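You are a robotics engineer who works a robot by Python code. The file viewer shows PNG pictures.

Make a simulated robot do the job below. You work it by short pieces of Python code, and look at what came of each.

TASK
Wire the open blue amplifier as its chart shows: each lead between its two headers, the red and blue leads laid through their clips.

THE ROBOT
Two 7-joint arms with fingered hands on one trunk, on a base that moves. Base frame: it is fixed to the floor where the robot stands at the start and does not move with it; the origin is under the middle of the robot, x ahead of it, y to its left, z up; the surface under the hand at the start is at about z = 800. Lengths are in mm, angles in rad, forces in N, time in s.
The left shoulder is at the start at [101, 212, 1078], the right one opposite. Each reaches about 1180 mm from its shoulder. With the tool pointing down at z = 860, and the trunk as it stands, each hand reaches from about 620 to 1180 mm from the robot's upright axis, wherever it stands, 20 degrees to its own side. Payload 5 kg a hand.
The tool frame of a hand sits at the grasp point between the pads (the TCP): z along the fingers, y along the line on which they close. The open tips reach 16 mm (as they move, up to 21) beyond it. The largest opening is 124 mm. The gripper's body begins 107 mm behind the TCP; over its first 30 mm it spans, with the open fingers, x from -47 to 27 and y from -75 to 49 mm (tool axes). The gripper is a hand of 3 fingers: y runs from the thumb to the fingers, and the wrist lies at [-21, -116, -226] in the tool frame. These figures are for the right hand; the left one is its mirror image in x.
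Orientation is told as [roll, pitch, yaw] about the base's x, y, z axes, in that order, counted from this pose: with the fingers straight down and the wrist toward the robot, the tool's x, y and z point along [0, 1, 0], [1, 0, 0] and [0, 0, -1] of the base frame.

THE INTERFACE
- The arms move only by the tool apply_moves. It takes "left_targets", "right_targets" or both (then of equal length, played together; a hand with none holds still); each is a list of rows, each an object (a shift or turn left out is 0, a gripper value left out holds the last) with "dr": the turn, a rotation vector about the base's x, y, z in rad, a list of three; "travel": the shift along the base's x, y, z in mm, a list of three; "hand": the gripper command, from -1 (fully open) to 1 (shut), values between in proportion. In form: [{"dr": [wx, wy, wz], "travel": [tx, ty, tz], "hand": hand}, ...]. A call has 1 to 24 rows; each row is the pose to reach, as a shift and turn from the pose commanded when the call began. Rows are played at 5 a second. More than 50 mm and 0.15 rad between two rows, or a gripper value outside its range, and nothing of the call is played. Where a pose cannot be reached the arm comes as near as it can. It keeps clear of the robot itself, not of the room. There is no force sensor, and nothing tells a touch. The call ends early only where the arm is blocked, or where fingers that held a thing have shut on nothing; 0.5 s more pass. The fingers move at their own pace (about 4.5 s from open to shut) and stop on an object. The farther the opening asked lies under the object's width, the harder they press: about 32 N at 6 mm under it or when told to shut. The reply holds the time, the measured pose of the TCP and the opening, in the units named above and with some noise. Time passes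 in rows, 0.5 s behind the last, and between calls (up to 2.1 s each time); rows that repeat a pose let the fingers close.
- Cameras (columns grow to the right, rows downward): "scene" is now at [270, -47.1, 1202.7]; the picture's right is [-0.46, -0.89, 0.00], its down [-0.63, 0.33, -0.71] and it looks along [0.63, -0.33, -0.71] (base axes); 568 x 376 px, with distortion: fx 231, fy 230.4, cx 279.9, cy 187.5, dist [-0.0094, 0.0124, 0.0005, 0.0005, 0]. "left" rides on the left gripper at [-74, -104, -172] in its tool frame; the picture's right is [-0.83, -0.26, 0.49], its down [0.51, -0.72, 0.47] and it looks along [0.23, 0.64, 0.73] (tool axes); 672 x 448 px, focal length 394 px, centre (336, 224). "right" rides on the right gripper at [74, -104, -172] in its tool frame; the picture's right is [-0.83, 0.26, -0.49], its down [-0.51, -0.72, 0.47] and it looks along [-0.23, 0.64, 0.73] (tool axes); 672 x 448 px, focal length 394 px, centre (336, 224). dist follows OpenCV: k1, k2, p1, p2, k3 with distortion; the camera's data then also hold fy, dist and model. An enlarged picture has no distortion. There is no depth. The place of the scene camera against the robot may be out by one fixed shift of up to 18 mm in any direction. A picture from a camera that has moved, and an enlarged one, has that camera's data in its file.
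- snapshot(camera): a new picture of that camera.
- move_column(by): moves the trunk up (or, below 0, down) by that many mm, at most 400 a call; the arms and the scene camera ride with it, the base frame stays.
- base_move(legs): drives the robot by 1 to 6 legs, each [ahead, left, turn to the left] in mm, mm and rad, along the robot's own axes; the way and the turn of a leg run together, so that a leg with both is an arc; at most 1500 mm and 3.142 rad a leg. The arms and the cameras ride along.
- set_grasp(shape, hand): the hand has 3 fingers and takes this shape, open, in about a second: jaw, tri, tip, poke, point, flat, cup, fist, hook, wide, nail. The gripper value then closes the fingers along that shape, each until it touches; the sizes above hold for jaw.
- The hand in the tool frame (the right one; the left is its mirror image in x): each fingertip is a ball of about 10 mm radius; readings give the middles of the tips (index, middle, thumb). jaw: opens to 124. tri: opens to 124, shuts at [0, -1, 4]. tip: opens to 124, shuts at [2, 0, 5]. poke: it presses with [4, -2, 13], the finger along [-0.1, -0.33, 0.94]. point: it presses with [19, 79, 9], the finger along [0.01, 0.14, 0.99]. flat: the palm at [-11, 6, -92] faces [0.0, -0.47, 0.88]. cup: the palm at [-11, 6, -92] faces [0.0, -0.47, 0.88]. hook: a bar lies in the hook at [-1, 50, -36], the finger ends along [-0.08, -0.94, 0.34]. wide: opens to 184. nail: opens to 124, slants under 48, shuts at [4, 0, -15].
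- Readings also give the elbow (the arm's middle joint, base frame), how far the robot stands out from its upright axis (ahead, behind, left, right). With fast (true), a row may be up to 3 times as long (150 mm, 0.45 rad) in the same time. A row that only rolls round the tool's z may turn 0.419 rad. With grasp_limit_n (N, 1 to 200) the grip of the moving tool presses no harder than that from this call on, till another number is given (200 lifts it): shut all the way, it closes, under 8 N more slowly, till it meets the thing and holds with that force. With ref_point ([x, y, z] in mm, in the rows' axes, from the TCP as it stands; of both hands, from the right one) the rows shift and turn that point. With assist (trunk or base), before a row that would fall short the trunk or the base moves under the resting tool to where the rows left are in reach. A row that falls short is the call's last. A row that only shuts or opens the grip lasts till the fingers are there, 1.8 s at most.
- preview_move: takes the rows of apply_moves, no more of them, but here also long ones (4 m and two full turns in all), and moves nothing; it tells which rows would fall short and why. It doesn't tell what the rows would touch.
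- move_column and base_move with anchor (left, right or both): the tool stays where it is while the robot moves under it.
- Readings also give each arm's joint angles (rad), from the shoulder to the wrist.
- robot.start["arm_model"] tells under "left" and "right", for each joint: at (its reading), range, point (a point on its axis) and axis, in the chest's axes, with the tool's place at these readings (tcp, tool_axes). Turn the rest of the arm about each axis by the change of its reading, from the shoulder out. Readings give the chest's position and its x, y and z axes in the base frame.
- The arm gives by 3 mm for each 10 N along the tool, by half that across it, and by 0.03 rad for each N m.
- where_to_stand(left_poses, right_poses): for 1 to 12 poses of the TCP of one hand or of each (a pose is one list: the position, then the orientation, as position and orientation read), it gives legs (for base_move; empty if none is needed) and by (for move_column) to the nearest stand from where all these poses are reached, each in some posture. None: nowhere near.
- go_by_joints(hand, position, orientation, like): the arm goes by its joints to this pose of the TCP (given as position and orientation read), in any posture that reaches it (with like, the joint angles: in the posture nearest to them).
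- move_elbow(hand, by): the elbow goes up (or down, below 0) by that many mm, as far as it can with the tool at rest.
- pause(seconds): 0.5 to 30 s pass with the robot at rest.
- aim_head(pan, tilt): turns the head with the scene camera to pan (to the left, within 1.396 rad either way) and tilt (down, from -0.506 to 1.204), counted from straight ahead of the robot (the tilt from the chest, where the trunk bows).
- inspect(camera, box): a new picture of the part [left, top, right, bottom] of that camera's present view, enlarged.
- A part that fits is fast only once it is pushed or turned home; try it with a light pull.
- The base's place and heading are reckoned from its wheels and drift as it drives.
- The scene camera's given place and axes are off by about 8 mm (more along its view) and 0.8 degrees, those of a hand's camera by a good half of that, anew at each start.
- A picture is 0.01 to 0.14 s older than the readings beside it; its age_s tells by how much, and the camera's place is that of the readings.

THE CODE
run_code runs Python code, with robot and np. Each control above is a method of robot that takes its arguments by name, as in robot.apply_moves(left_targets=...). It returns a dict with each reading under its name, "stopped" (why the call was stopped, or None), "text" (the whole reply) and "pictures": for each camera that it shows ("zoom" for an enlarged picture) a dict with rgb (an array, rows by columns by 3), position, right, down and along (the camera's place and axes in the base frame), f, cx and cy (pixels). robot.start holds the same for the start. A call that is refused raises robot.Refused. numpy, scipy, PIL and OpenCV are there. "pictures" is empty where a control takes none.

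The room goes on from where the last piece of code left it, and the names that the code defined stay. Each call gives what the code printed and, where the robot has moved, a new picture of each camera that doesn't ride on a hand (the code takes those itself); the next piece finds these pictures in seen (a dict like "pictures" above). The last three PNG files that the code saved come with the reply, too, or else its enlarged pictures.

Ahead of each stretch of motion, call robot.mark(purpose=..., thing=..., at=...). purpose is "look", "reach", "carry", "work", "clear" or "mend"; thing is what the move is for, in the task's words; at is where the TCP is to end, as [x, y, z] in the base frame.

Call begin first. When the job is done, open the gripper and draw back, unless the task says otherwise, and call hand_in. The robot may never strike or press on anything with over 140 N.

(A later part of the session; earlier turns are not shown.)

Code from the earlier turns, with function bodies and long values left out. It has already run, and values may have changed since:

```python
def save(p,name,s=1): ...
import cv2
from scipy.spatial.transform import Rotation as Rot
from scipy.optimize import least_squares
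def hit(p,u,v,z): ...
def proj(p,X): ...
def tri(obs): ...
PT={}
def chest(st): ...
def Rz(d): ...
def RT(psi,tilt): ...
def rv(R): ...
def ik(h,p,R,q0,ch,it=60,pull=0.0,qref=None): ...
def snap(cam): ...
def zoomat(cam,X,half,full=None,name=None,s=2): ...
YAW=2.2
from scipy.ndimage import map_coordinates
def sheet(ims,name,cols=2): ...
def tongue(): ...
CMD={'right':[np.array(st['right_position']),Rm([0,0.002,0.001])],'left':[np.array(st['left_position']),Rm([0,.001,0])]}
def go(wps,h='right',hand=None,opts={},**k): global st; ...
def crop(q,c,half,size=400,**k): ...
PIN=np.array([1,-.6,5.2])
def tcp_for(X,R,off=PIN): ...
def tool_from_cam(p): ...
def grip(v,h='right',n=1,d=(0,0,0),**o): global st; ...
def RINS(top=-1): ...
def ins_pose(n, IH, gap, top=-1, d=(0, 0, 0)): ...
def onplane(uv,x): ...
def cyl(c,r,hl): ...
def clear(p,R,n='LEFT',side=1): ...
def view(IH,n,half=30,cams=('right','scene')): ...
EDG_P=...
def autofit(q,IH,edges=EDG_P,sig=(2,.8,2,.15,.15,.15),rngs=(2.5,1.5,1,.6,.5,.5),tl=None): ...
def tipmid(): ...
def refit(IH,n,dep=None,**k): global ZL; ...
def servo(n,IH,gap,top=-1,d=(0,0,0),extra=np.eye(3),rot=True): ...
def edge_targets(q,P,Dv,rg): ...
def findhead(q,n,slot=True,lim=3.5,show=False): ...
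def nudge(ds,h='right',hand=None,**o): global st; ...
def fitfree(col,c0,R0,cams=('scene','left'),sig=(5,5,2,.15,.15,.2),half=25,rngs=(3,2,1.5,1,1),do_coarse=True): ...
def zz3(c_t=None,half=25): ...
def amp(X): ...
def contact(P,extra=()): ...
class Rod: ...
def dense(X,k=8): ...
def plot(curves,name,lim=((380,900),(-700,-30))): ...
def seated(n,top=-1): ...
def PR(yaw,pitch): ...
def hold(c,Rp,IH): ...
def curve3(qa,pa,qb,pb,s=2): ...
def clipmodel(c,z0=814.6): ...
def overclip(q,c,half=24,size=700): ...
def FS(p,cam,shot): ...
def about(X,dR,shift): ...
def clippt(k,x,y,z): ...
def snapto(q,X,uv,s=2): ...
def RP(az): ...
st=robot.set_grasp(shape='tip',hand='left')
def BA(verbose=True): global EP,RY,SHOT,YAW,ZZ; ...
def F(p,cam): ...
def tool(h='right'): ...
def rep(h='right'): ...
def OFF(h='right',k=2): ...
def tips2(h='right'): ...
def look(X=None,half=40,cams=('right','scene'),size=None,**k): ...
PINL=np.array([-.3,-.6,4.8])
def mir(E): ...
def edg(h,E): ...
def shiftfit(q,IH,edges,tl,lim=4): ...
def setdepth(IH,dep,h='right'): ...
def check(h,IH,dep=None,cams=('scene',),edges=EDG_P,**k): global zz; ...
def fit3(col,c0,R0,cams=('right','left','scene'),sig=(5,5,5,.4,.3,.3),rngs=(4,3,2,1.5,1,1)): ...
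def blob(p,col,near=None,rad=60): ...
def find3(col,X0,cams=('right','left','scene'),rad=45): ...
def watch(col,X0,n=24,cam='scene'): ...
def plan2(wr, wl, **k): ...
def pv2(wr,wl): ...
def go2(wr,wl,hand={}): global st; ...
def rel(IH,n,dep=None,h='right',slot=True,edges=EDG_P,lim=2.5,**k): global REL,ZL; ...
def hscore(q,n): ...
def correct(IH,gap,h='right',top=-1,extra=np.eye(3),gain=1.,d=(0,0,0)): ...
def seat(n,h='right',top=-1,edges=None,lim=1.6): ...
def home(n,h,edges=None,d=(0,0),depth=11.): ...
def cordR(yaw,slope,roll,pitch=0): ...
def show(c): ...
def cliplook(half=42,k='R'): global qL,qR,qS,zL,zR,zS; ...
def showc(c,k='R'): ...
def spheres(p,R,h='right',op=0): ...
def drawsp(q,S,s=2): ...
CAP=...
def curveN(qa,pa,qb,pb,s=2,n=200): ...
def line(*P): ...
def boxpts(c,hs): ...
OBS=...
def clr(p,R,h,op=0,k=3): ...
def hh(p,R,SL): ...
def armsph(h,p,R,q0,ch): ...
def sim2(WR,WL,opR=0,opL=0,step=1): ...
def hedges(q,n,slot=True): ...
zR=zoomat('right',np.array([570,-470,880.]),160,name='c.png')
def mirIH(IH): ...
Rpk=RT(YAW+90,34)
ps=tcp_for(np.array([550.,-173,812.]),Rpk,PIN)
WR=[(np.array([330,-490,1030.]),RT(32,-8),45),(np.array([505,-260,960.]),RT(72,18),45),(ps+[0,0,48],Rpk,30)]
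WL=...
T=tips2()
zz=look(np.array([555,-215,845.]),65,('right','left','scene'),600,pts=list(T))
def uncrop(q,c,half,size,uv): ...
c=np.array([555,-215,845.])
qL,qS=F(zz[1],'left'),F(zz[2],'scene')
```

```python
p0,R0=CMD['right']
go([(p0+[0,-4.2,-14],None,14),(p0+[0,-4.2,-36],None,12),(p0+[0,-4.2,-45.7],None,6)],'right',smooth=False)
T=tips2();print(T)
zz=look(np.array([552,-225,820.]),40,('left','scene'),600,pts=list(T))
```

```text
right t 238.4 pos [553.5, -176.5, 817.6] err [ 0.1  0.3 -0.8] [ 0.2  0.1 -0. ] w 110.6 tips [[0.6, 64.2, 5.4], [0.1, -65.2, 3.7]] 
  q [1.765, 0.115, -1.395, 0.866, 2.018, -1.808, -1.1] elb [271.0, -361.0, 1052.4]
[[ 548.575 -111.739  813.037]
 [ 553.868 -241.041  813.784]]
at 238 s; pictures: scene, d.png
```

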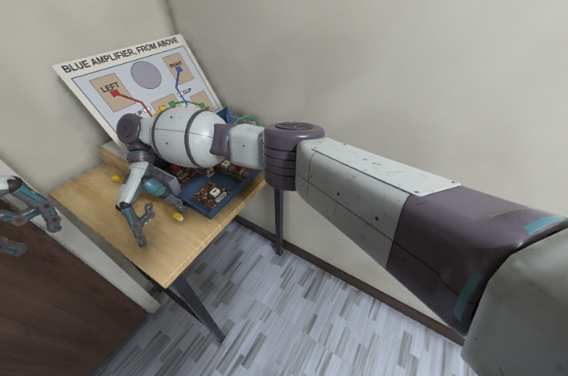

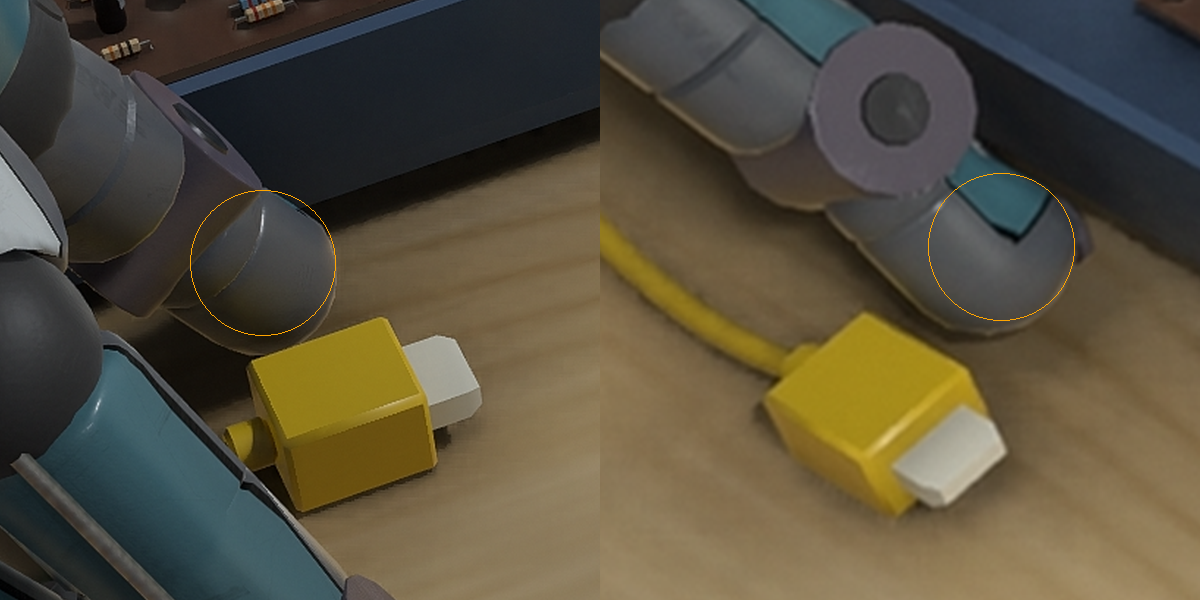

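```python
grip(.3,'right',1,np.array((-.8,1.5,-.6)))
grip(.3,'right',1)
T=tips2();print(T)
zz=look(np.array([552,-180,815.]),45,('right','left','scene'),600,pts=list(T))
```

```text
right t 239.1 pos [551.6, -174.2, 816.3] err [-1.1  1.1 -0.8] [ 0.1  0.1 -0.1] w 89.0 tips [[-0.2, 51.6, 6.2], [0.3, -52.9, 4.4]] 
  q [1.763, 0.122, -1.395, 0.88, 2.018, -1.805, -1.091] elb [263.4, -362.7, 1052.2]
right t 239.9 pos [551.7, -174.0, 816.4] err [-1.   1.3 -0.7] [ 0.1  0.1 -0.1] w 44.6 tips [[0.5, 31.5, 6.4], [0.6, -35.2, 3.8]] 
  q [1.763, 0.12, -1.395, 0.88, 2.018, -1.805, -1.091] elb [263.4, -362.7, 1052.2]
[[ 547.167 -141.953  812.21 ]
 [ 550.52  -208.588  814.277]]
at 240 s; pictures: scene, d.png
```

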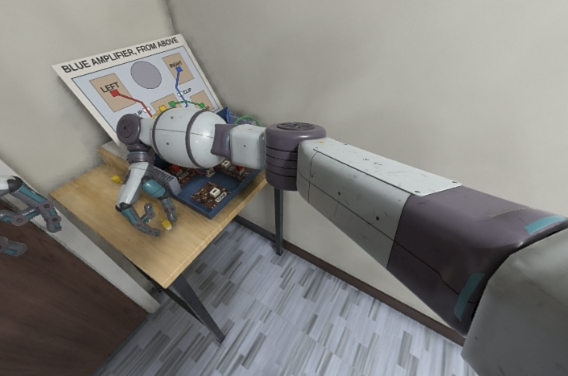

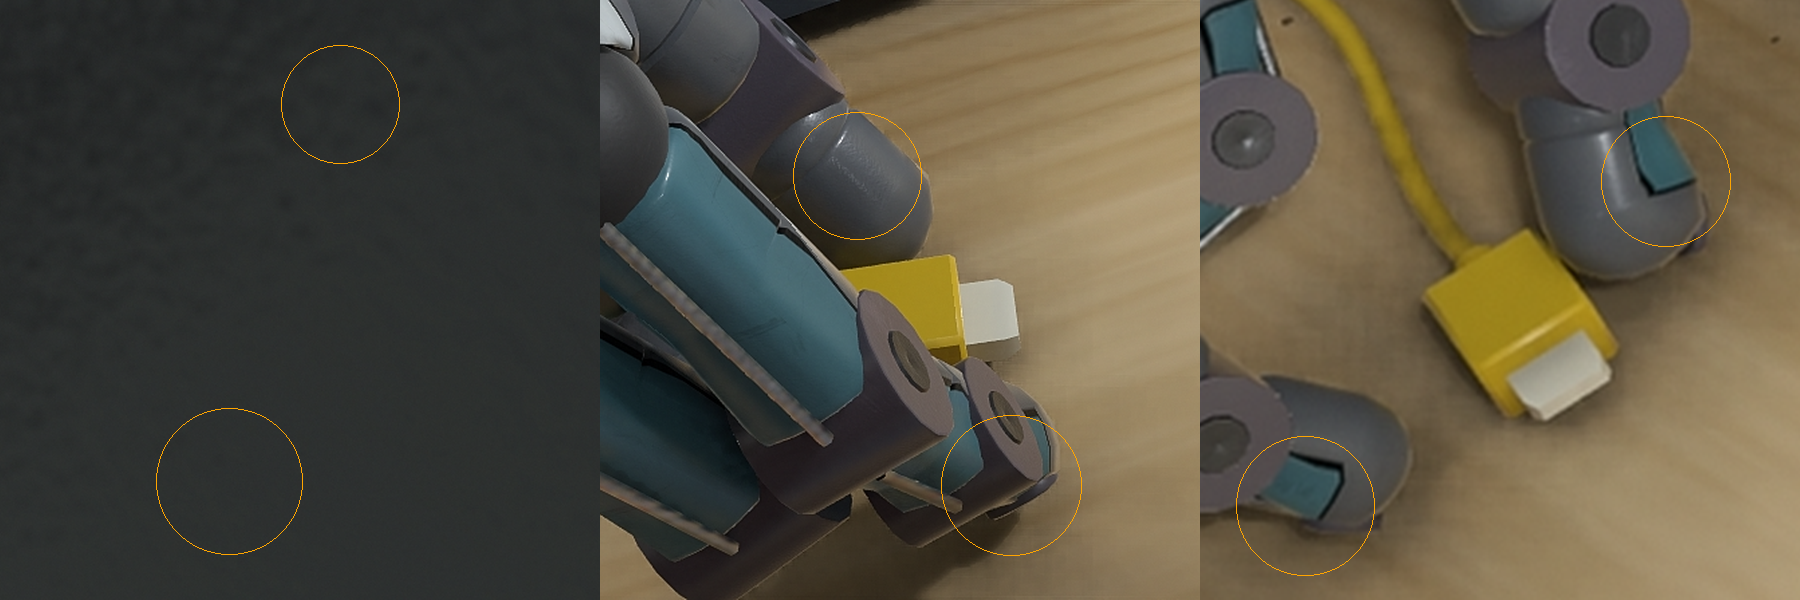

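```python
c=np.array([552,-180,815.]);qS=F(zz[2],'scene');X=hit(qS,*uncrop(qS,c,45,600,(318,322)),807.3);print(X)
cY,RYl=fitfree('yel',X,Rz(170),('scene',),sig=(5,5,.01,.001,.001,.2))
save(snap('right'),'b.png',1)
p,R=tool();z=zoomat('scene',p+R@[20,-80,-170],130,name='c.png')
```

```text
[ 553.44  -180.949  807.3  ]
coarse [array([ 553.464, -180.955,  807.3  ])]
  fit yel 60 pts, med 0.09 x [0.23 0.43 0.  ] [-0.  -0.  -2.1]
[ 553.161 -181.337  807.3  ] ypr [167.899  -0.     -0.002]
at 240 s; pictures: a.png, b.png, c.png
```

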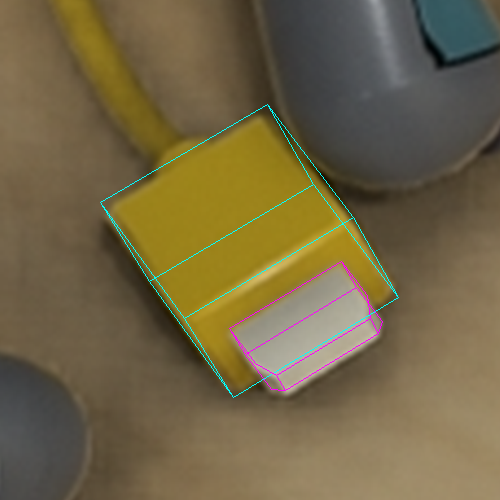

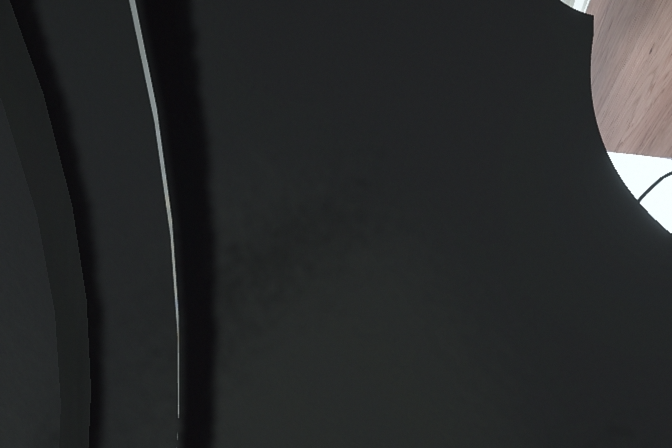

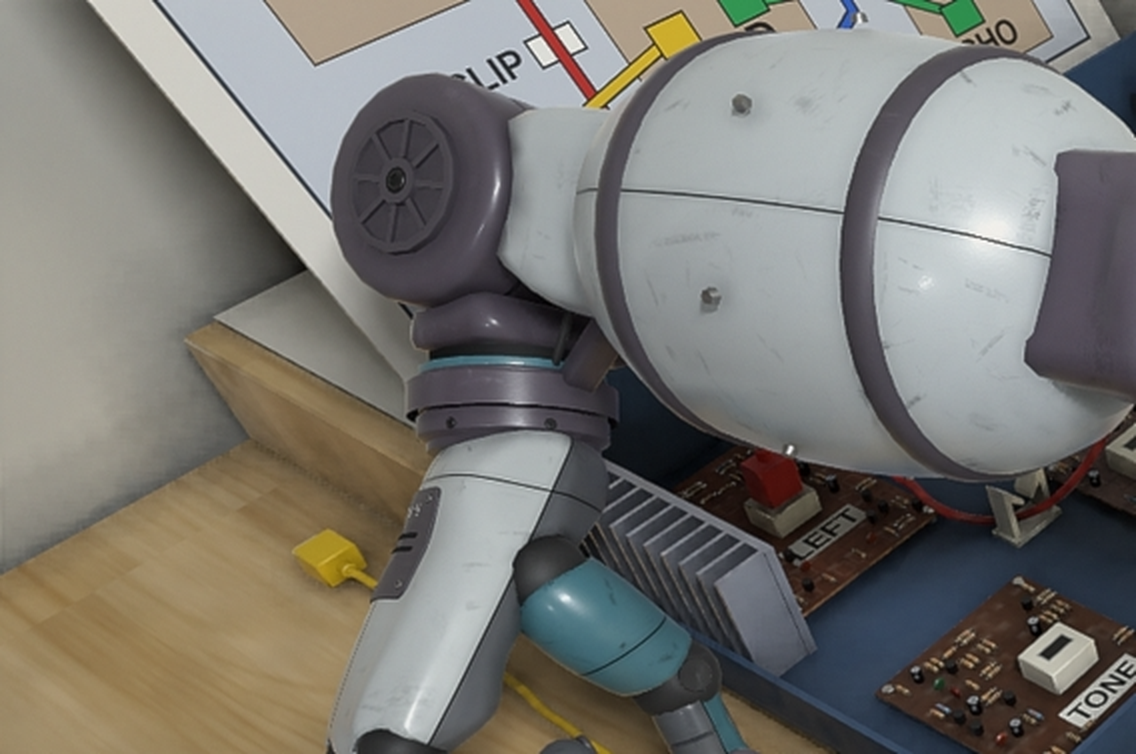

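```python
Rpk=RT(90-11,36);Xp=cY-.6*RYl[:,0];Xp[2]=811.7;pk=tcp_for(Xp,Rpk,PIN)-OFF('right',3)*[.7,.7,1]
go([(pk,Rpk,5)],'right',hand=.42,smooth=False)
T=tips2();print(T,T.mean(0)-Xp)
zz=look(cY,35,('right','left','scene'),500,pts=list(T))
```

```text
right t 241.2 pos [558.7, -181.9, 817.2] err [0.1 0.8 1. ] [-0.  -0.   0.2] w 33.6 tips [[1.5, 27.0, 4.4], [1.1, -28.4, 3.9]] 
  q [1.744, 0.185, -1.37, 0.92, 2.058, -1.691, -0.934] elb [248.5, -386.1, 1043.4]
[[ 559.03  -153.81   814.269]
 [ 549.217 -208.337  814.467]] [0.376 0.389 2.668]
at 241 s; pictures: scene, d.png
```

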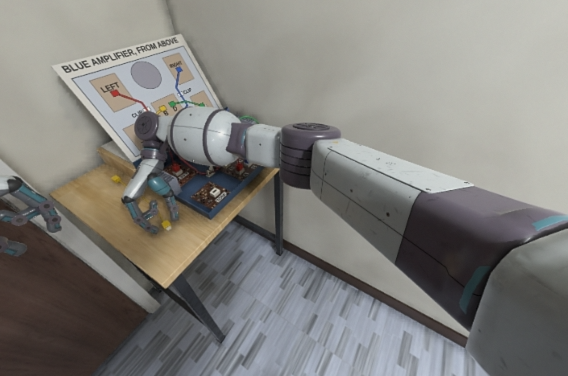

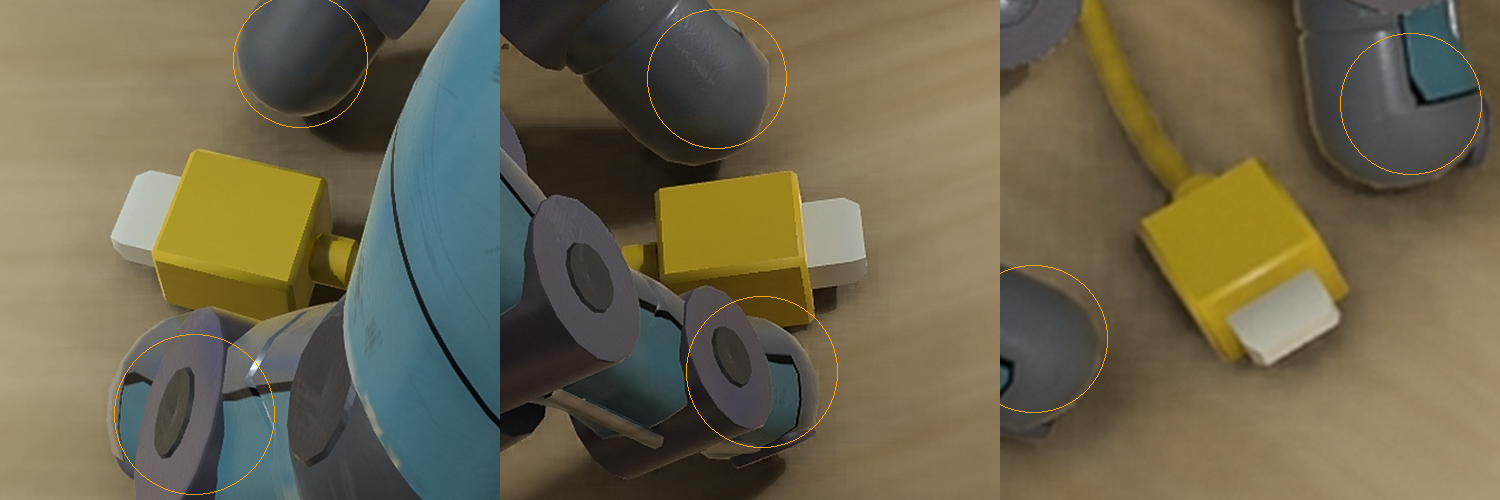

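```python
p,R=tool()
IHy=check('right',(R.T@(cY-p),R.T@RYl),None,('left','scene'),EDG_P+[((-9.6,3,6.5),(-9.6,8,6.5)),((8,8.5,6.6),(-8,8.5,6.6)),((7,-8.5,6.6),(-7,-8.5,6.6))],sig=(3,3,3,.03,.03,.05))
print('pinch in plug frame',IHy[1].T@(PIN-IHy[0]),'plug',p+R@IHy[0],IHy[1])
```

```text
autofit med 0.12 in hand [-0.12 -1.15  8.77] rot [-3.5  1.7 -2.4] vs upright [ 12.6  87.6 -10.2]
free depth 6.640106906154859 tips 2.6102163746081604
pinch in plug frame [-1.251 -0.844  3.471] plug [ 552.502 -181.223  809.791] [[ 0.791  0.015  0.612]
 [ 0.066 -0.996 -0.06 ]
 [ 0.609  0.088 -0.788]]
at 241 s; pictures: d.png
```

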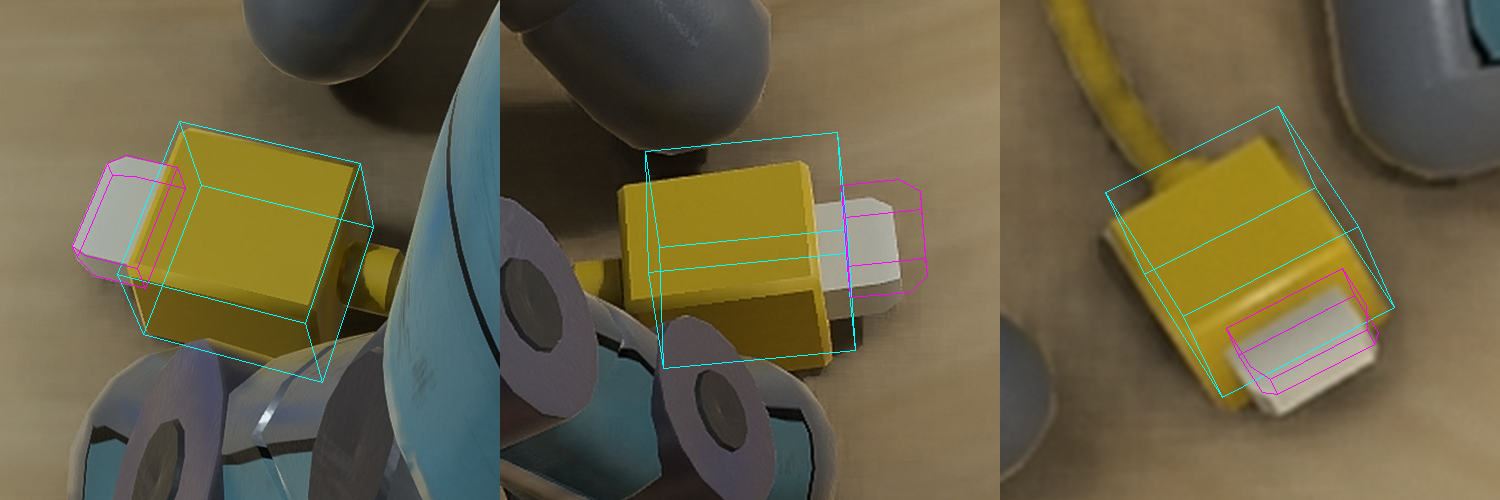

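```python
grip(1,'right',2,np.array((0,0,-1.2)))
grip(1,'right',1)
p,R=tool()
IHy=check('right',(R.T@(cY-p),R.T@RYl),None,('left','scene'),EDG_P)
print('pinch in plug frame',IHy[1].T@(PIN-IHy[0]),'plug',p+R@IHy[0],IHy[1])
```

```text
right t 242.0 pos [558.0, -181.5, 816.1] err [-0.3  0.6  0.6] [-0.2  0.   0.1] w 17.8 tips [[1.8, 18.1, 5.5], [2.4, -20.3, 4.6]] 
  q [1.745, 0.185, -1.37, 0.918, 2.054, -1.691, -0.934] elb [249.5, -387.7, 1045.7]
right t 242.9 pos [558.1, -181.9, 815.8] err [-0.3  0.2  0.8] [-0.1 -0.1  0.1] w 12.5 tips [[3.4, 14.2, 4.7], [1.5, -17.4, 2.5]] 
  q [1.744, 0.185, -1.37, 0.918, 2.056, -1.691, -0.934] elb [247.6, -386.4, 1045.1]
autofit med 0.1 in hand [ 0.14 -0.22  8.93] rot [-1.5  0.9  2. ] vs upright [ 7.7 88.9 -8.3]
free depth 7.11521889668346 tips 1.3495707908795695
pinch in plug frame [-1.537  0.3    3.509] plug [ 552.34  -181.458  808.296] [[ 0.801 -0.028  0.598]
 [-0.014 -1.    -0.028]
 [ 0.599  0.014 -0.801]]
at 243 s; pictures: scene, d.png
```

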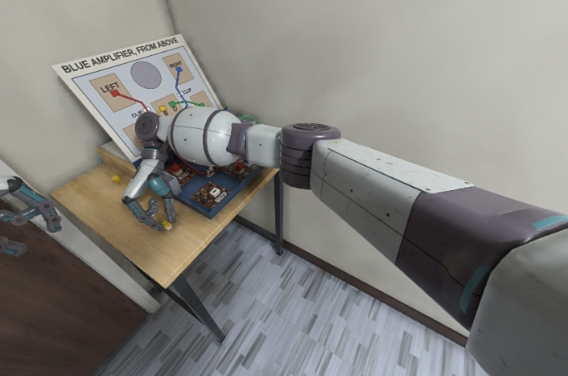

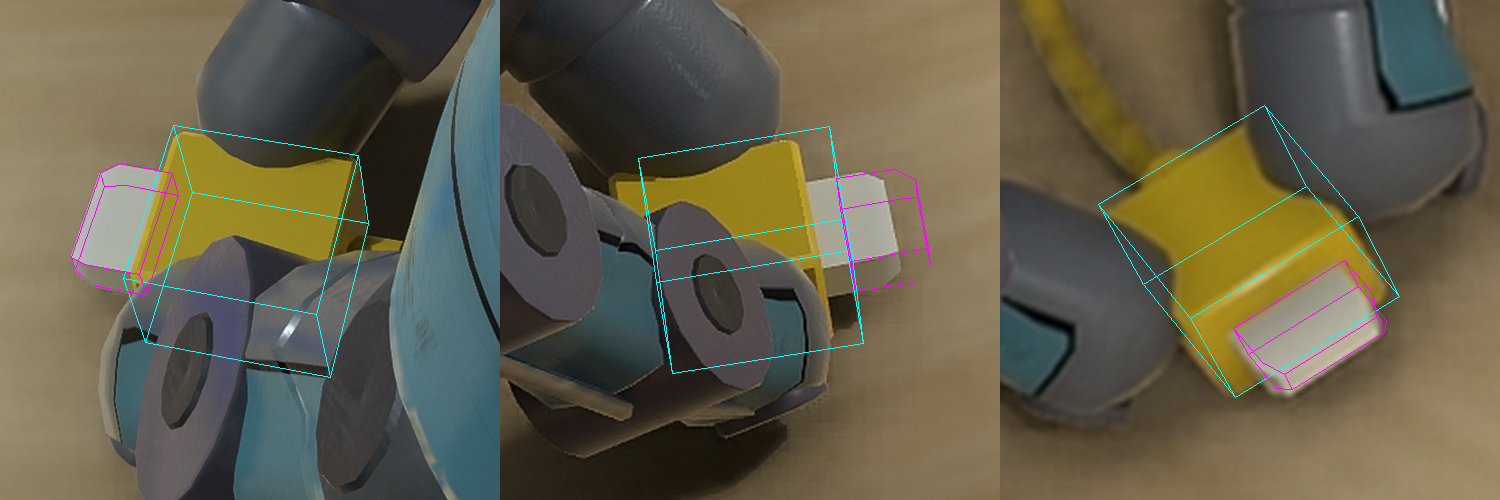

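```python
pr=CMD['right'][0]
WR=[(pr+[-4,1,45],None,20),(np.array([525,-176,1000.]),RT(86,16),24),(np.array([497,-174,1095.]),RT(93,2),10),(np.array([492,-174,1138.]),RT(94,0),12)]
WL=[(np.array([617,8,944.]),None),(np.array([628,-15,940.]),RT(YAW-90,-22)),(np.array([638,-55,930.]),RT(YAW-90,-27)),(np.array([640,-72,926.]),RT(YAW-90,-29))]
sim2(WR,WL,-5,14,3);pv2(WR,WL)
```

```text
0 [ 557. -182.  822.] [(13, 'redL', 13)] [615.  10. 945.] [(237, 'sink', 1)] arms 118.0 ymin -453.0 m 0.31 0.69 e 0.0
3 [ 550. -180.  881.] [(63, 'lwall', 8)] [619.   5. 943.] [(232, 'sink', 1)] arms 95.0 ymin -480.0 m 0.32 0.69 e 0.0
6 [ 536. -178.  949.] [(118, 'lwall', 8)] [624.  -7. 941.] [(221, 'sink', 1)] arms 87.0 ymin -516.0 m 0.38 0.67 e 0.0
9 [ 523. -176. 1008.] [(170, 'sink', 8)] [629. -18. 939.] [(209, 'sink', 1)] arms 104.0 ymin -539.0 m 0.41 0.66 e 0.001
12 [ 515. -175. 1035.] [(195, 'sink', 8)] [632. -30. 936.] [(197, 'sink', 1)] arms 117.0 ymin -548.0 m 0.42 0.65 e 0.0
15 [ 507. -175. 1063.] [(221, 'sink', 8)] [635. -41. 933.] [(185, 'sink', 1)] arms 139.0 ymin -556.0 m 0.42 0.64 e 0.0
18 [ 498. -174. 1090.] [(248, 'sink', 8)] [637. -53. 930.] [(173, 'sink', 1)] arms 166.0 ymin -563.0 m 0.43 0.63 e 0.0
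21 [ 494. -174. 1123.] [(278, 'sink', 8)] [639. -66. 927.] [(160, 'sink', 1)] arms 193.0 ymin -565.0 m 0.42 0.62 e 0.0
23 [ 492. -174. 1138.] [(292, 'sink', 8)] [640. -72. 926.] [(154, 'sink', 1)] arms 203.0 ymin -565.0 m 0.41 0.62 e 0.0
24 every row is in reach
left fingertips at the last pose, as now bent (base frame): [[638.0, -100.0, 922.0], [679.0, -67.0, 970.0], [637.0, -43.0, 923.0]]
right fingertips at the last pose, as now bent (base frame): [[488.0, -159.0, 1132.0], [505.0, -177.0, 1200.0], [491.0, -191.0, 1134.0]]
at 243 s; pictures: scene
```

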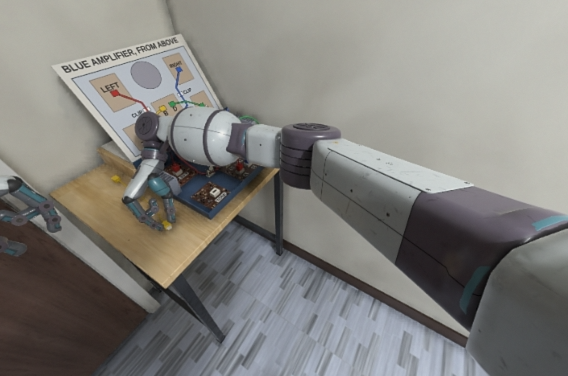

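```python
robot.mark(purpose='carry',thing='yellow lead (lift it so the other hand can take its far plug)',at=[492,-174,1138])
go2(WR,WL)
X=find3('yel',np.array([580,-175,895.]),('left','scene','right'),rad=40)
cH,RH=fit3('yel',X,RINS(),('right','left','scene'));print(cH,RH)
zS=zoomat('scene',cH+[0,0,80],120,name='b.png');zL=zoomat('left',cH+[0,0,50],110,name='c.png')
```

```text
right t 248.2 pos [493.2, -172.9, 1137.2] err [ 0.9  1.5 -0.9] [ 0.1 -0.   0. ] w 14.1 tips [[3.4, 14.2, 4.7], [3.1, -18.1, 2.8]] 
  q [2.021, 0.466, -1.119, 1.63, 2.058, -1.599, -0.873] elb [177.4, -500.5, 1182.3]
left t 248.2 pos [641.4, -72.0, 925.8] err [1.5 0.4 0.1] [ 0.2 -0.2 -0.2] w 34.0 tips [[-0.7, 28.4, 5.2], [0.0, -28.8, 3.8]] 
  q [1.548, 0.838, -0.913, 1.513, 1.897, -1.389, -0.351] elb [509.6, 398.2, 1040.1]
blob [ 591.576 -165.783  899.535] [0.66, 0.5, 1.0]
  fit yel 183 pts, med 0.11 x [ 0.06  0.02 -0.02] [-0.   1.1  0.1]
[ 591.762 -165.934  898.418] [0.54, 0.66, 0.52]
vs upright [1.016 5.365 0.983]
[ 591.762 -165.934  898.418] [[-0.094  0.047 -0.994]
 [ 0.017 -0.999 -0.049]
 [-0.995 -0.021  0.093]]
at 249 s; pictures: scene, a.png, b.png, c.png
```

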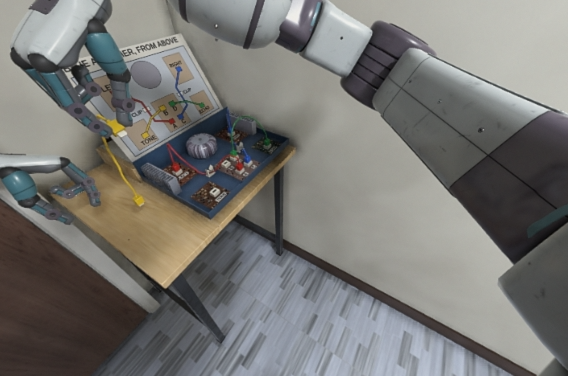

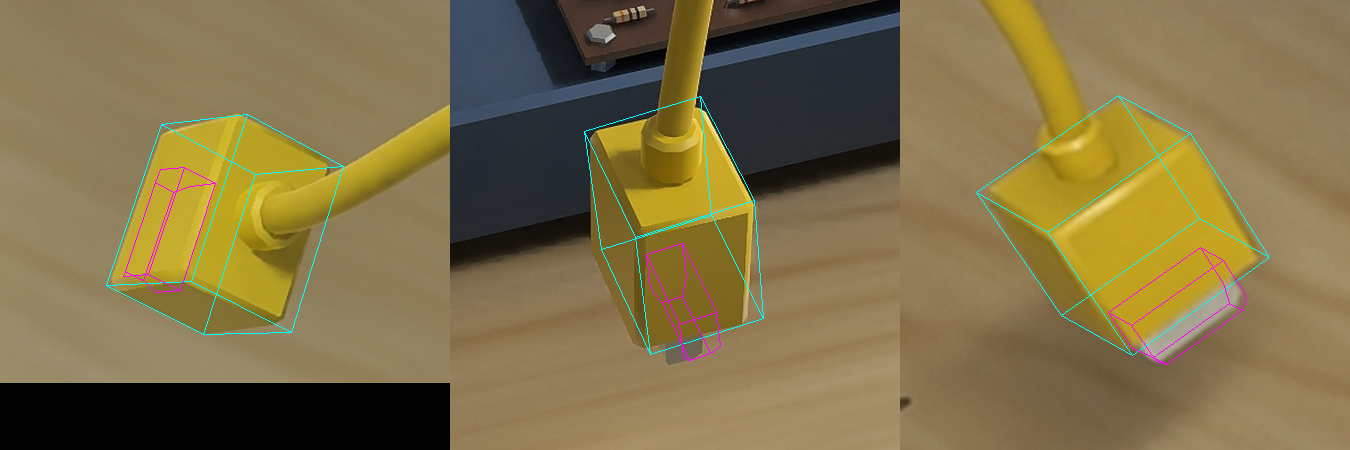

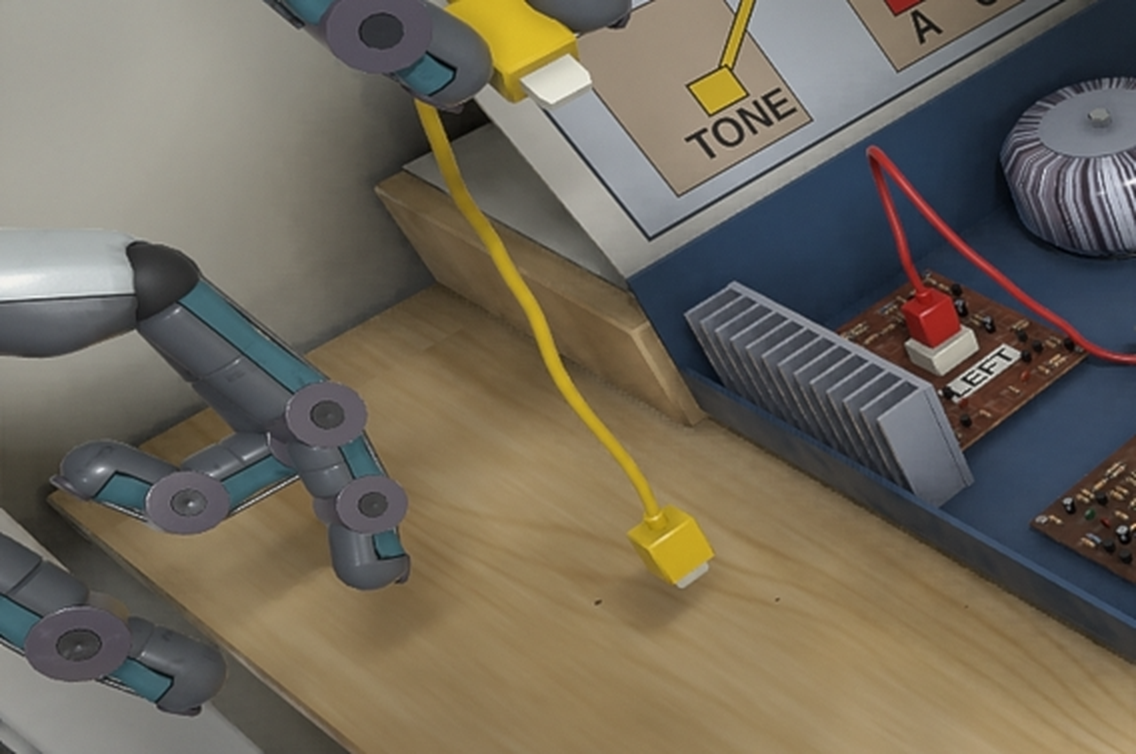

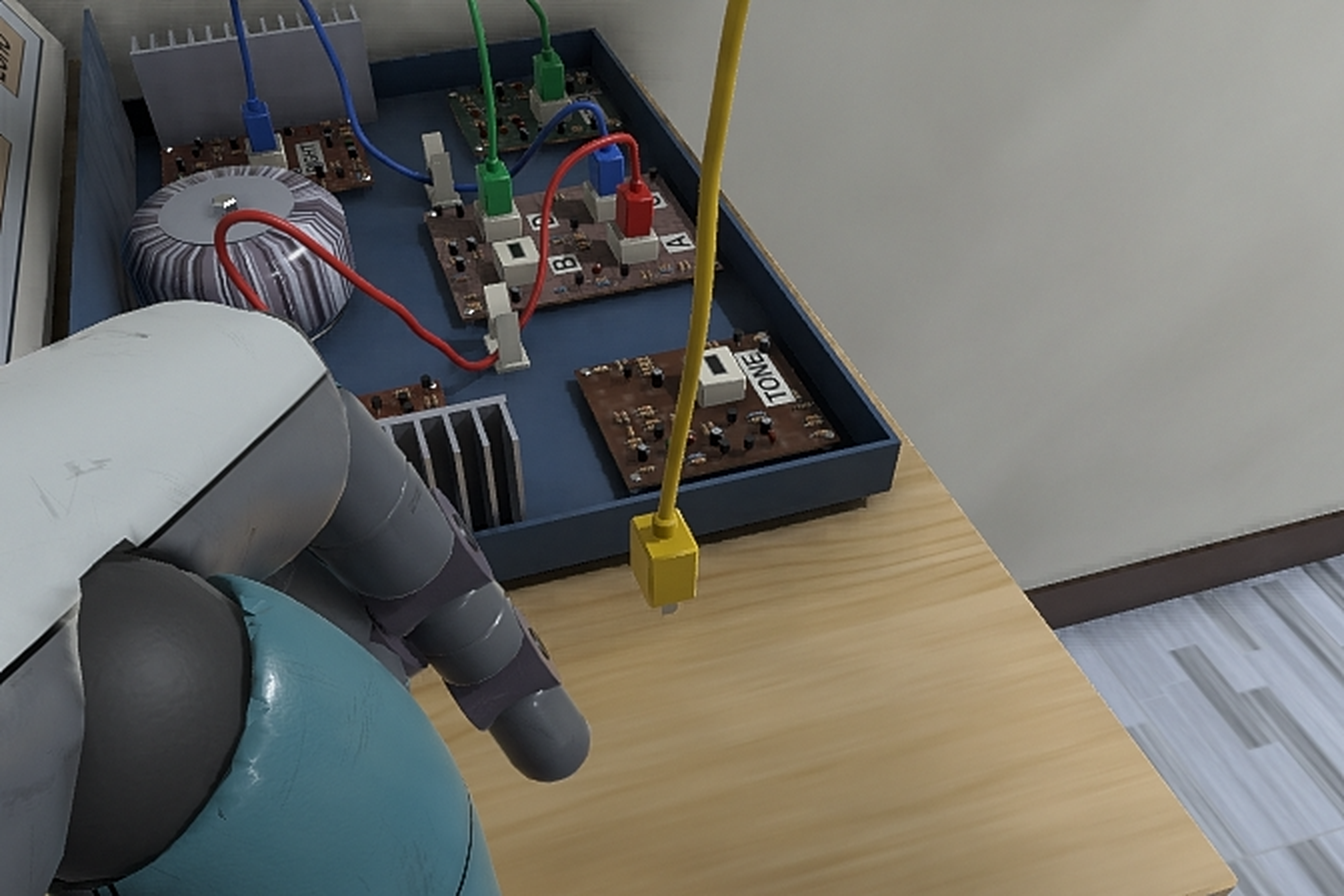

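```python
qL,qR=F(zL,'left'),F(zR,'right')
redA=curveN(qL,[(636,186),(636,160),(632,143),(620,138),(600,142),(580,151),(562,168),(550,195),(545,230),(543,260),(538,290),(530,312),(522,326)],qR,[(522,220),(540,200),(560,180),(573,160),(580,135),(583,116),(578,106),(560,102),(530,96),(500,87),(478,78),(466,65),(458,50),(457,38)])
print(redA[::5].round());OBS['redA']=(redA,2)
CAP[0:3]=[((1.5,20,3),(2.5,31.3,-13),9.3),((2.5,31.3,-13),(5.5,41,-43),10.5),((5.5,41,-43),(9,32,-92),12.5)]
def cornerpts(c,hs,n=7): return c+np.array([[i,j,k] for i in np.linspace(-1,1,n) for j in np.linspace(-1,1,n) for k in np.linspace(-1,1,n)])*hs
OBS['pD']=(cornerpts(PT['D']+[0,0,10],(7,9,10)),0)
for tl in (-25,-32,-40,-48):
  for up in (2,5):
    R=RT(YAW-90,tl);p=tcp_for(PT['B']+[0,0,10+up],R,np.array([-1.5,-1.2,4.5]));q,e,m,P=ik('left',p,R,st['left_joint angles'],chest(st))
    print(tl,up,clr(p,R,'left',-8,4),clr(p,R,'left',0,2),clr(p+[0,0,25],R,'left',-8,2),round(e,3),round(m,2),q.round(2),P[5].round())
```

```text
[[ 523. -448.  856.]
 [ 523. -448.  867.]
 [ 524. -448.  875.]
 [ 528. -446.  880.]
 [ 535. -443.  883.]
 [ 544. -438.  884.]
 [ 552. -437.  882.]
 [ 559. -436.  877.]
 [ 566. -431.  871.]
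 [ 571. -425.  862.]
 [ 575. -418.  853.]
 [ 578. -411.  845.]
 [ 582. -404.  837.]
 [ 587. -399.  831.]
 [ 591. -395.  827.]]
-25 2 [(0, 'pD', 1), (3, 'gh', 1), (4, 'redA', 8), (16, 'clips', 9)] [(-2, 'pD', 1), (1, 'gh', 1)] [(3, 'redA', 8), (5, 'gh', 1)] 0.0 0.53 [ 1.7   0.13 -1.09  0.9   1.63 -1.18 -0.35] [ 697. -330. 1041.]
-25 5 [(2, 'pD', 1), (4, 'gh', 1), (4, 'redA', 8), (19, 'clips', 9)] [(0, 'pD', 0), (1, 'gh', 1)] [(4, 'redA', 8), (5, 'gh', 1)] 0.0 0.54 [ 1.71  0.13 -1.09  0.91  1.63 -1.18 -0.34] [ 697. -330. 1044.]
-32 2 [(-1, 'pD', 1), (5, 'gh', 1), (5, 'redA', 8), (15, 'clips', 9)] [(-3, 'pD', 1), (2, 'gh', 1)] [(3, 'redA', 8), (7, 'gh', 1)] 0.0 0.49 [ 1.71  0.09 -1.06  0.78  1.73 -1.24 -0.4 ] [ 720. -329. 1026.]
-32 5 [(2, 'pD', 1), (5, 'gh', 1), (5, 'redA', 8), (17, 'clips', 9)] [(0, 'pD', 0), (2, 'gh', 1)] [(4, 'redA', 8), (7, 'gh', 1)] 0.0 0.5 [ 1.71  0.1  -1.06  0.78  1.73 -1.24 -0.4 ] [ 720. -329. 1029.]
-40 2 [(-1, 'pD', 1), (6, 'gh', 1), (6, 'redA', 8), (13, 'clips', 9)] [(-3, 'pD', 1), (3, 'gh', 1)] [(3, 'redA', 8), (8, 'gh', 1)] 0.0 0.43 [ 1.72  0.03 -1.03  0.6   1.83 -1.32 -0.47] [ 744. -329. 1004.]
-40 5 [(1, 'pD', 1), (6, 'gh', 1), (6, 'redA', 8), (15, 'clips', 9)] [(-1, 'pD', 1), (4, 'gh', 1)] [(4, 'redA', 8), (8, 'gh', 1)] 0.0 0.44 [ 1.72  0.04 -1.03  0.61  1.83 -1.32 -0.46] [ 744. -329. 1007.]
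-48 2 [(-2, 'pD', 1), (3, 'trafo', 5), (7, 'gh', 1), (7, 'redA', 8)] [(-3, 'pD', 1), (3, 'trafo', 5)] [(3, 'redA', 8), (9, 'gh', 1)] 0.0 0.26 [ 1.77 -0.08 -0.99  0.29  1.93 -1.43 -0.59] [ 765. -328.  980.]
-48 5 [(0, 'pD', 1), (5, 'trafo', 5), (7, 'gh', 1), (7, 'redA', 8)] [(-1, 'pD', 1), (4, 'gh', 1)] [(4, 'redA', 8), (9, 'gh', 1)] 0.0 0.28 [ 1.77 -0.07 -0.99  0.31  1.93 -1.43 -0.57] [ 765. -328.  983.]
at 249 s; pictures: none, as the robot has not moved
```

```python
Rh=RT(YAW-90,-30);ph=tcp_for(cH+[0,0,4.5],Rh,PINL)
robot.mark(purpose='reach',thing='yellow lead, hanging plug',at=list(map(float,ph)))
go([(ph+[36,6,16],Rh,25),(ph+[24,0,10],Rh,12)],'left',hand=.4)
X=find3('yel',cH,('left','scene','right'),rad=20)
cH,RH=fit3('yel',X,RINS(),('right','left','scene'),sig=(4,4,4,.3,.05,.05));print(cH,RH)
```

```text
left t 250.4 pos [619.1, -165.8, 917.1] err [0.4 0.9 0.1] [ 0.1 -0.2 -0. ] w 36.2 tips [[-0.7, 28.4, 5.2], [0.0, -28.8, 3.8]] 
  q [1.578, 0.686, -0.958, 1.459, 1.824, -1.337, -0.267] elb [520.2, 327.8, 1028.3]
blob [ 588.813 -163.827  898.576] [0.58, 0.85, 0.88]
  fit yel 177 pts, med 0.11 x [ 0.05  0.03 -0.05] [-0.2  0.6  0.3]
[ 589.3   -164.188  896.951] [0.37, 0.21, 0.32]
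vs upright [1.574 6.275 0.598]
[ 589.3   -164.188  896.951] [[-0.109  0.04  -0.993]
 [ 0.027 -0.999 -0.043]
 [-0.994 -0.031  0.108]]
at 250 s; pictures: scene, a.png
```

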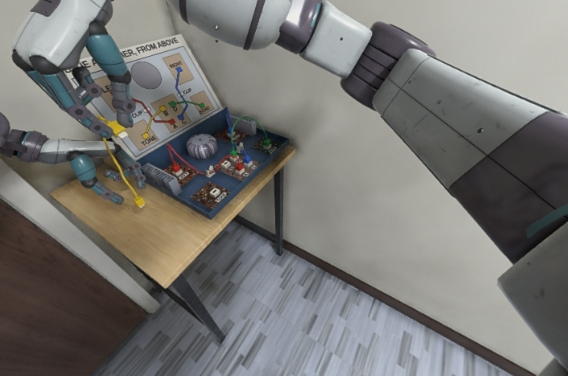

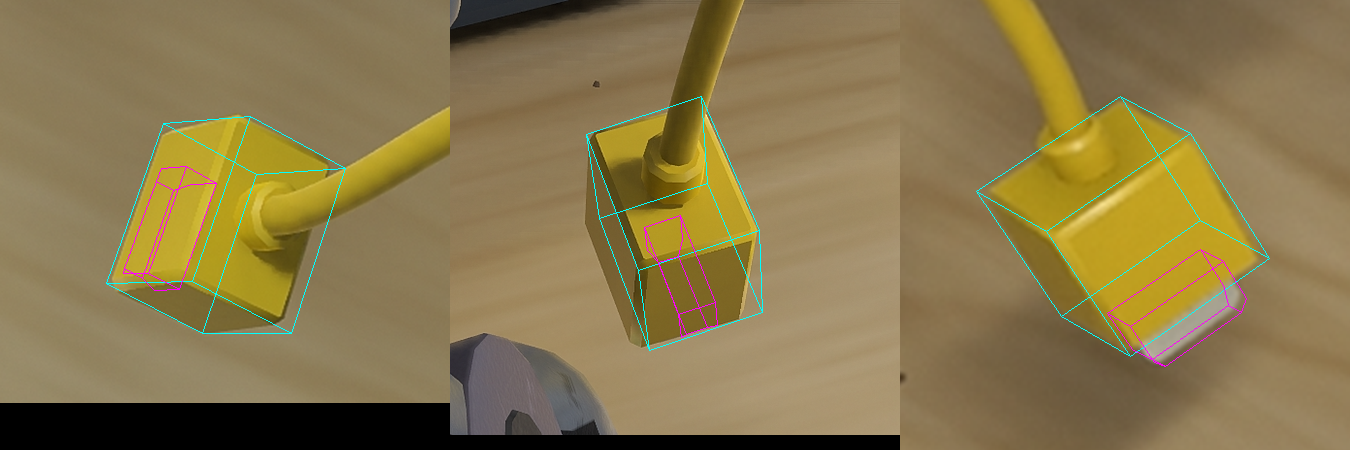

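```python
from scipy.spatial import ConvexHull
import itertools
BV=np.array([np.array(s)*(np.array([10,9,7.])-.85*(1-np.eye(3)[k])) for s in itertools.product((-1,1),repeat=3) for k in range(3)])
TV=np.array([[x,a*y,b*z] for x,y,z in((10,6,2.3),(16,6,2.3),(18,5,1.3)) for a in(-1,1) for b in(-1,1)])
def hidden(q,P,S):
    if S is None or len(S)==0: return np.zeros(len(P),bool)
    o=q['position'];d=P-o;L=np.linalg.norm(d,axis=1);d=d/L[:,None];v=S[:,:3]-o;t=d@v.T;r2=(v**2).sum(1)[None]-t**2
    return ((r2<S[:,3]**2)&(t<L[:,None]+2)&(t>45)).any(1)
def sil(q,c,R,S=None,xmax=18.1):
    M=[];Dv=[];ub=proj(q,c+BV@R.T);hb=ub[ConvexHull(ub).vertices].astype(np.float32)
    for V in (BV,TV):
        h=ConvexHull(proj(q,c+V@R.T)).vertices
        for a,b in zip(V[h],V[np.roll(h,-1)]):
            L=np.linalg.norm(b-a)
            if L<2: continue
            for t in (np.arange(int(L))+.5)/int(L):
                m=a+t*(b-a)
                if V is TV and (m[0]>xmax or cv2.pointPolygonTest(hb,tuple(map(float,proj(q,c+R@m))),True)>-1.5): continue
                M.append(m);Dv.append((b-a)/L)
    M=np.array(M);k=~hidden(q,c+M@R.T,S);return M[k],np.array(Dv)[k]
def mfit(qs,c0,R0,S=None,sig=(3,3,3,.15,.15,.15),so=1.,rngs=(2.5,1.5,1,.7,.5,.5),xmax=18.1,name='a.png',half=22):
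    n=len(qs);labs=[cv2.GaussianBlur(cv2.cvtColor(q['rgb'],cv2.COLOR_RGB2LAB).astype(np.float32),(0,0),1.) for q in qs];sg=np.r_[sig,[so]*(3*n)];x=np.zeros(6+3*n)
    pose=lambda x,i:(c0+x[:3]+(x[6+3*i:9+3*i] if i>=0 else 0),R0@Rot.from_rotvec(x[3:6]).as_matrix())
    for rg in rngs:
        T=[]
        for i,q in enumerate(qs):
            c,R=pose(x,i);M,Dv=sil(q,c,R,S,xmax)
            if len(M)<3: T.append(None);continue
            px=q['f']/((c-q['position'])@q['along']);uv=proj(q,c+M@R.T);d=proj(q,c+(M+Dv*.1)@R.T)-uv;nn=d[:,::-1]*[1,-1];nn/=np.linalg.norm(nn,axis=1)[:,None]
            s=np.arange(-rg*px-.5,rg*px+.5,.2);L=uv[:,None]+s[None,:,None]*nn[:,None]
            g=sum(np.gradient(map_coordinates(labs[i][...,k],[L[...,1]-.5,L[...,0]-.5],order=2,mode='nearest'),axis=1)**2 for k in range(3))
            T.append((M,L[np.arange(len(M)),(g*np.exp(-(s/(px*rg+.5))**2)).argmax(1)],nn,px))
        def res(x): return np.concatenate([((proj(qs[i],pose(x,i)[0]+t[0]@pose(x,i)[1].T)-t[1])*t[2]).sum(1)/t[3] for i,t in enumerate(T) if t])
        k=rg/4
        def f(x): r=res(x);return np.r_[np.sign(r)*k*np.sqrt(np.log1p((r/k)**2))/.25,x/sg]
        x=least_squares(f,x,x_scale=sg).x
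    ims=[]
    for i,q in enumerate(qs):
        q=dict(q);q['rgb']=q['rgb'].copy()
        if T[i]:
            for u,v in T[i][1]: cv2.circle(q['rgb'],(int(u),int(v)),0,(255,0,0))
        ims.append(crop(q,pose(x,i)[0]+4*pose(x,i)[1][:,0],half,560,plugs=[pose(x,i)],heads=q.get('heads',())))
    sheet(ims,name,3);c,R=pose(x,-1)
    print('mfit med',np.median(np.abs(res(x))).round(2),[len(t[0]) if t else 0 for t in T],'c',c.round(2),'vs upright',np.degrees(rv(R@RINS().T)).round(1),'offs',x[6:].round(1));return c,R
def hands(opR=-5,opL=-5): return np.r_[spheres(*tool('right'),'right',opR),spheres(*tool('left'),'left',opL)]
qs=[F(zoomat(c,cH,25),c) for c in ('left','right','scene')]
cH,RH=mfit(qs,cH,RINS(),hands(-5,16));print(RH)
```

```text
mfit med 0.05 [92, 92, 110] c [ 589.74 -164.25  896.35] vs upright [1.1 0.5 0.3] offs [ 0.5  0.2  0.  -0.7 -0.3 -0.3  0.3  0.1  0.3]
[[-0.008  0.036 -0.999]
 [ 0.019 -0.999 -0.036]
 [-1.    -0.019  0.007]]
at 250 s; pictures: a.png
```

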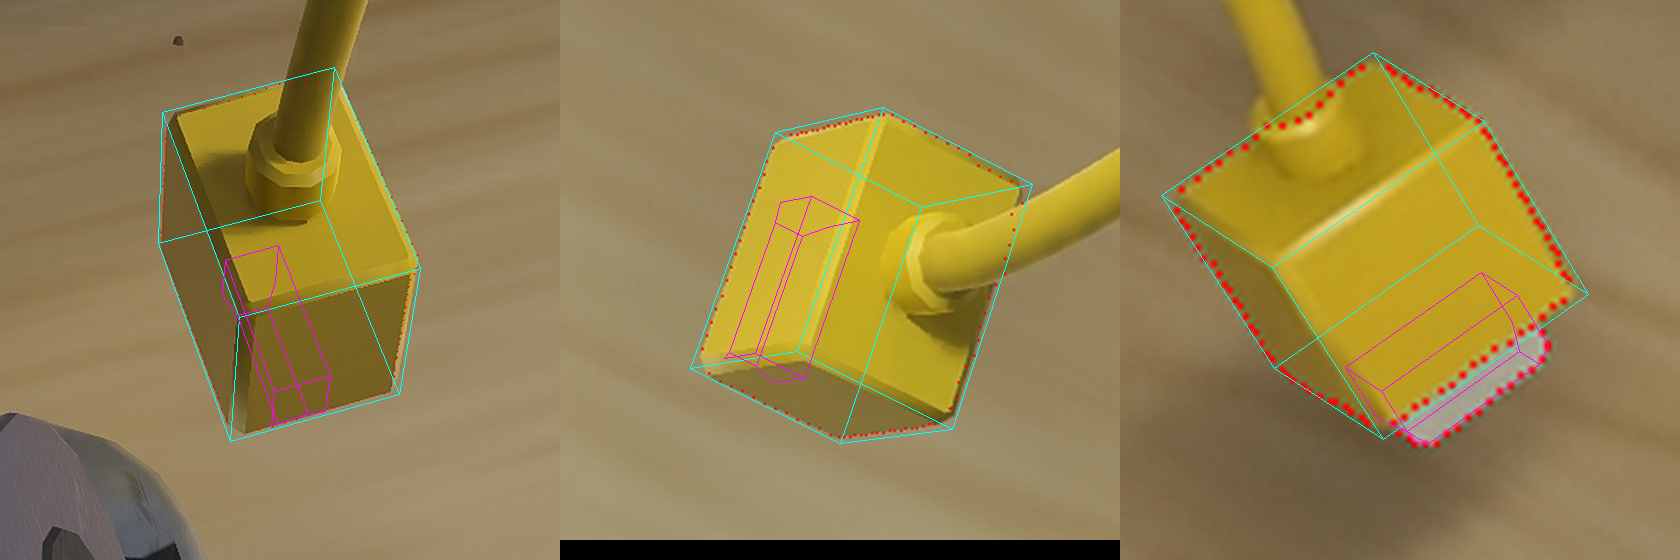

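```python
PINW=np.array([-1.3,-.6,4.9])
Rh=RT(YAW-90,-30);ph=tcp_for(cH+[.4,.2,4.2],Rh,PINW)-OFF('left')*.7
go([(ph,Rh,9)],'left',hand=.5,smooth=False)
qs=[F(zoomat(c,cH,25),c) for c in ('left','right','scene')]
cH,RH=mfit(qs,cH,RH,hands(-5,10));p,R=tool('left');print('pinch in plug frame',RH.T@(p+R@PINW-cH))
```

```text
left t 251.6 pos [592.1, -165.5, 905.0] err [ 0.1 -0.6  0.1] [ 0.1 -0.3  0.1] w 30.1 tips [[-2.5, 25.4, 5.0], [-0.1, -26.0, 2.5]] 
  q [1.539, 0.705, -0.96, 1.534, 1.805, -1.302, -0.232] elb [515.2, 340.3, 1018.1]
mfit med 0.05 [71, 92, 110] c [ 590.13 -164.38  896.53] vs upright [1.2 0.2 0.7] offs [ 1.5 -0.1  0.3 -1.3 -0.1 -0.3 -0.2  0.2  0. ]
pinch in plug frame [-3.282  0.761 -0.439]
at 252 s; pictures: scene, a.png
```

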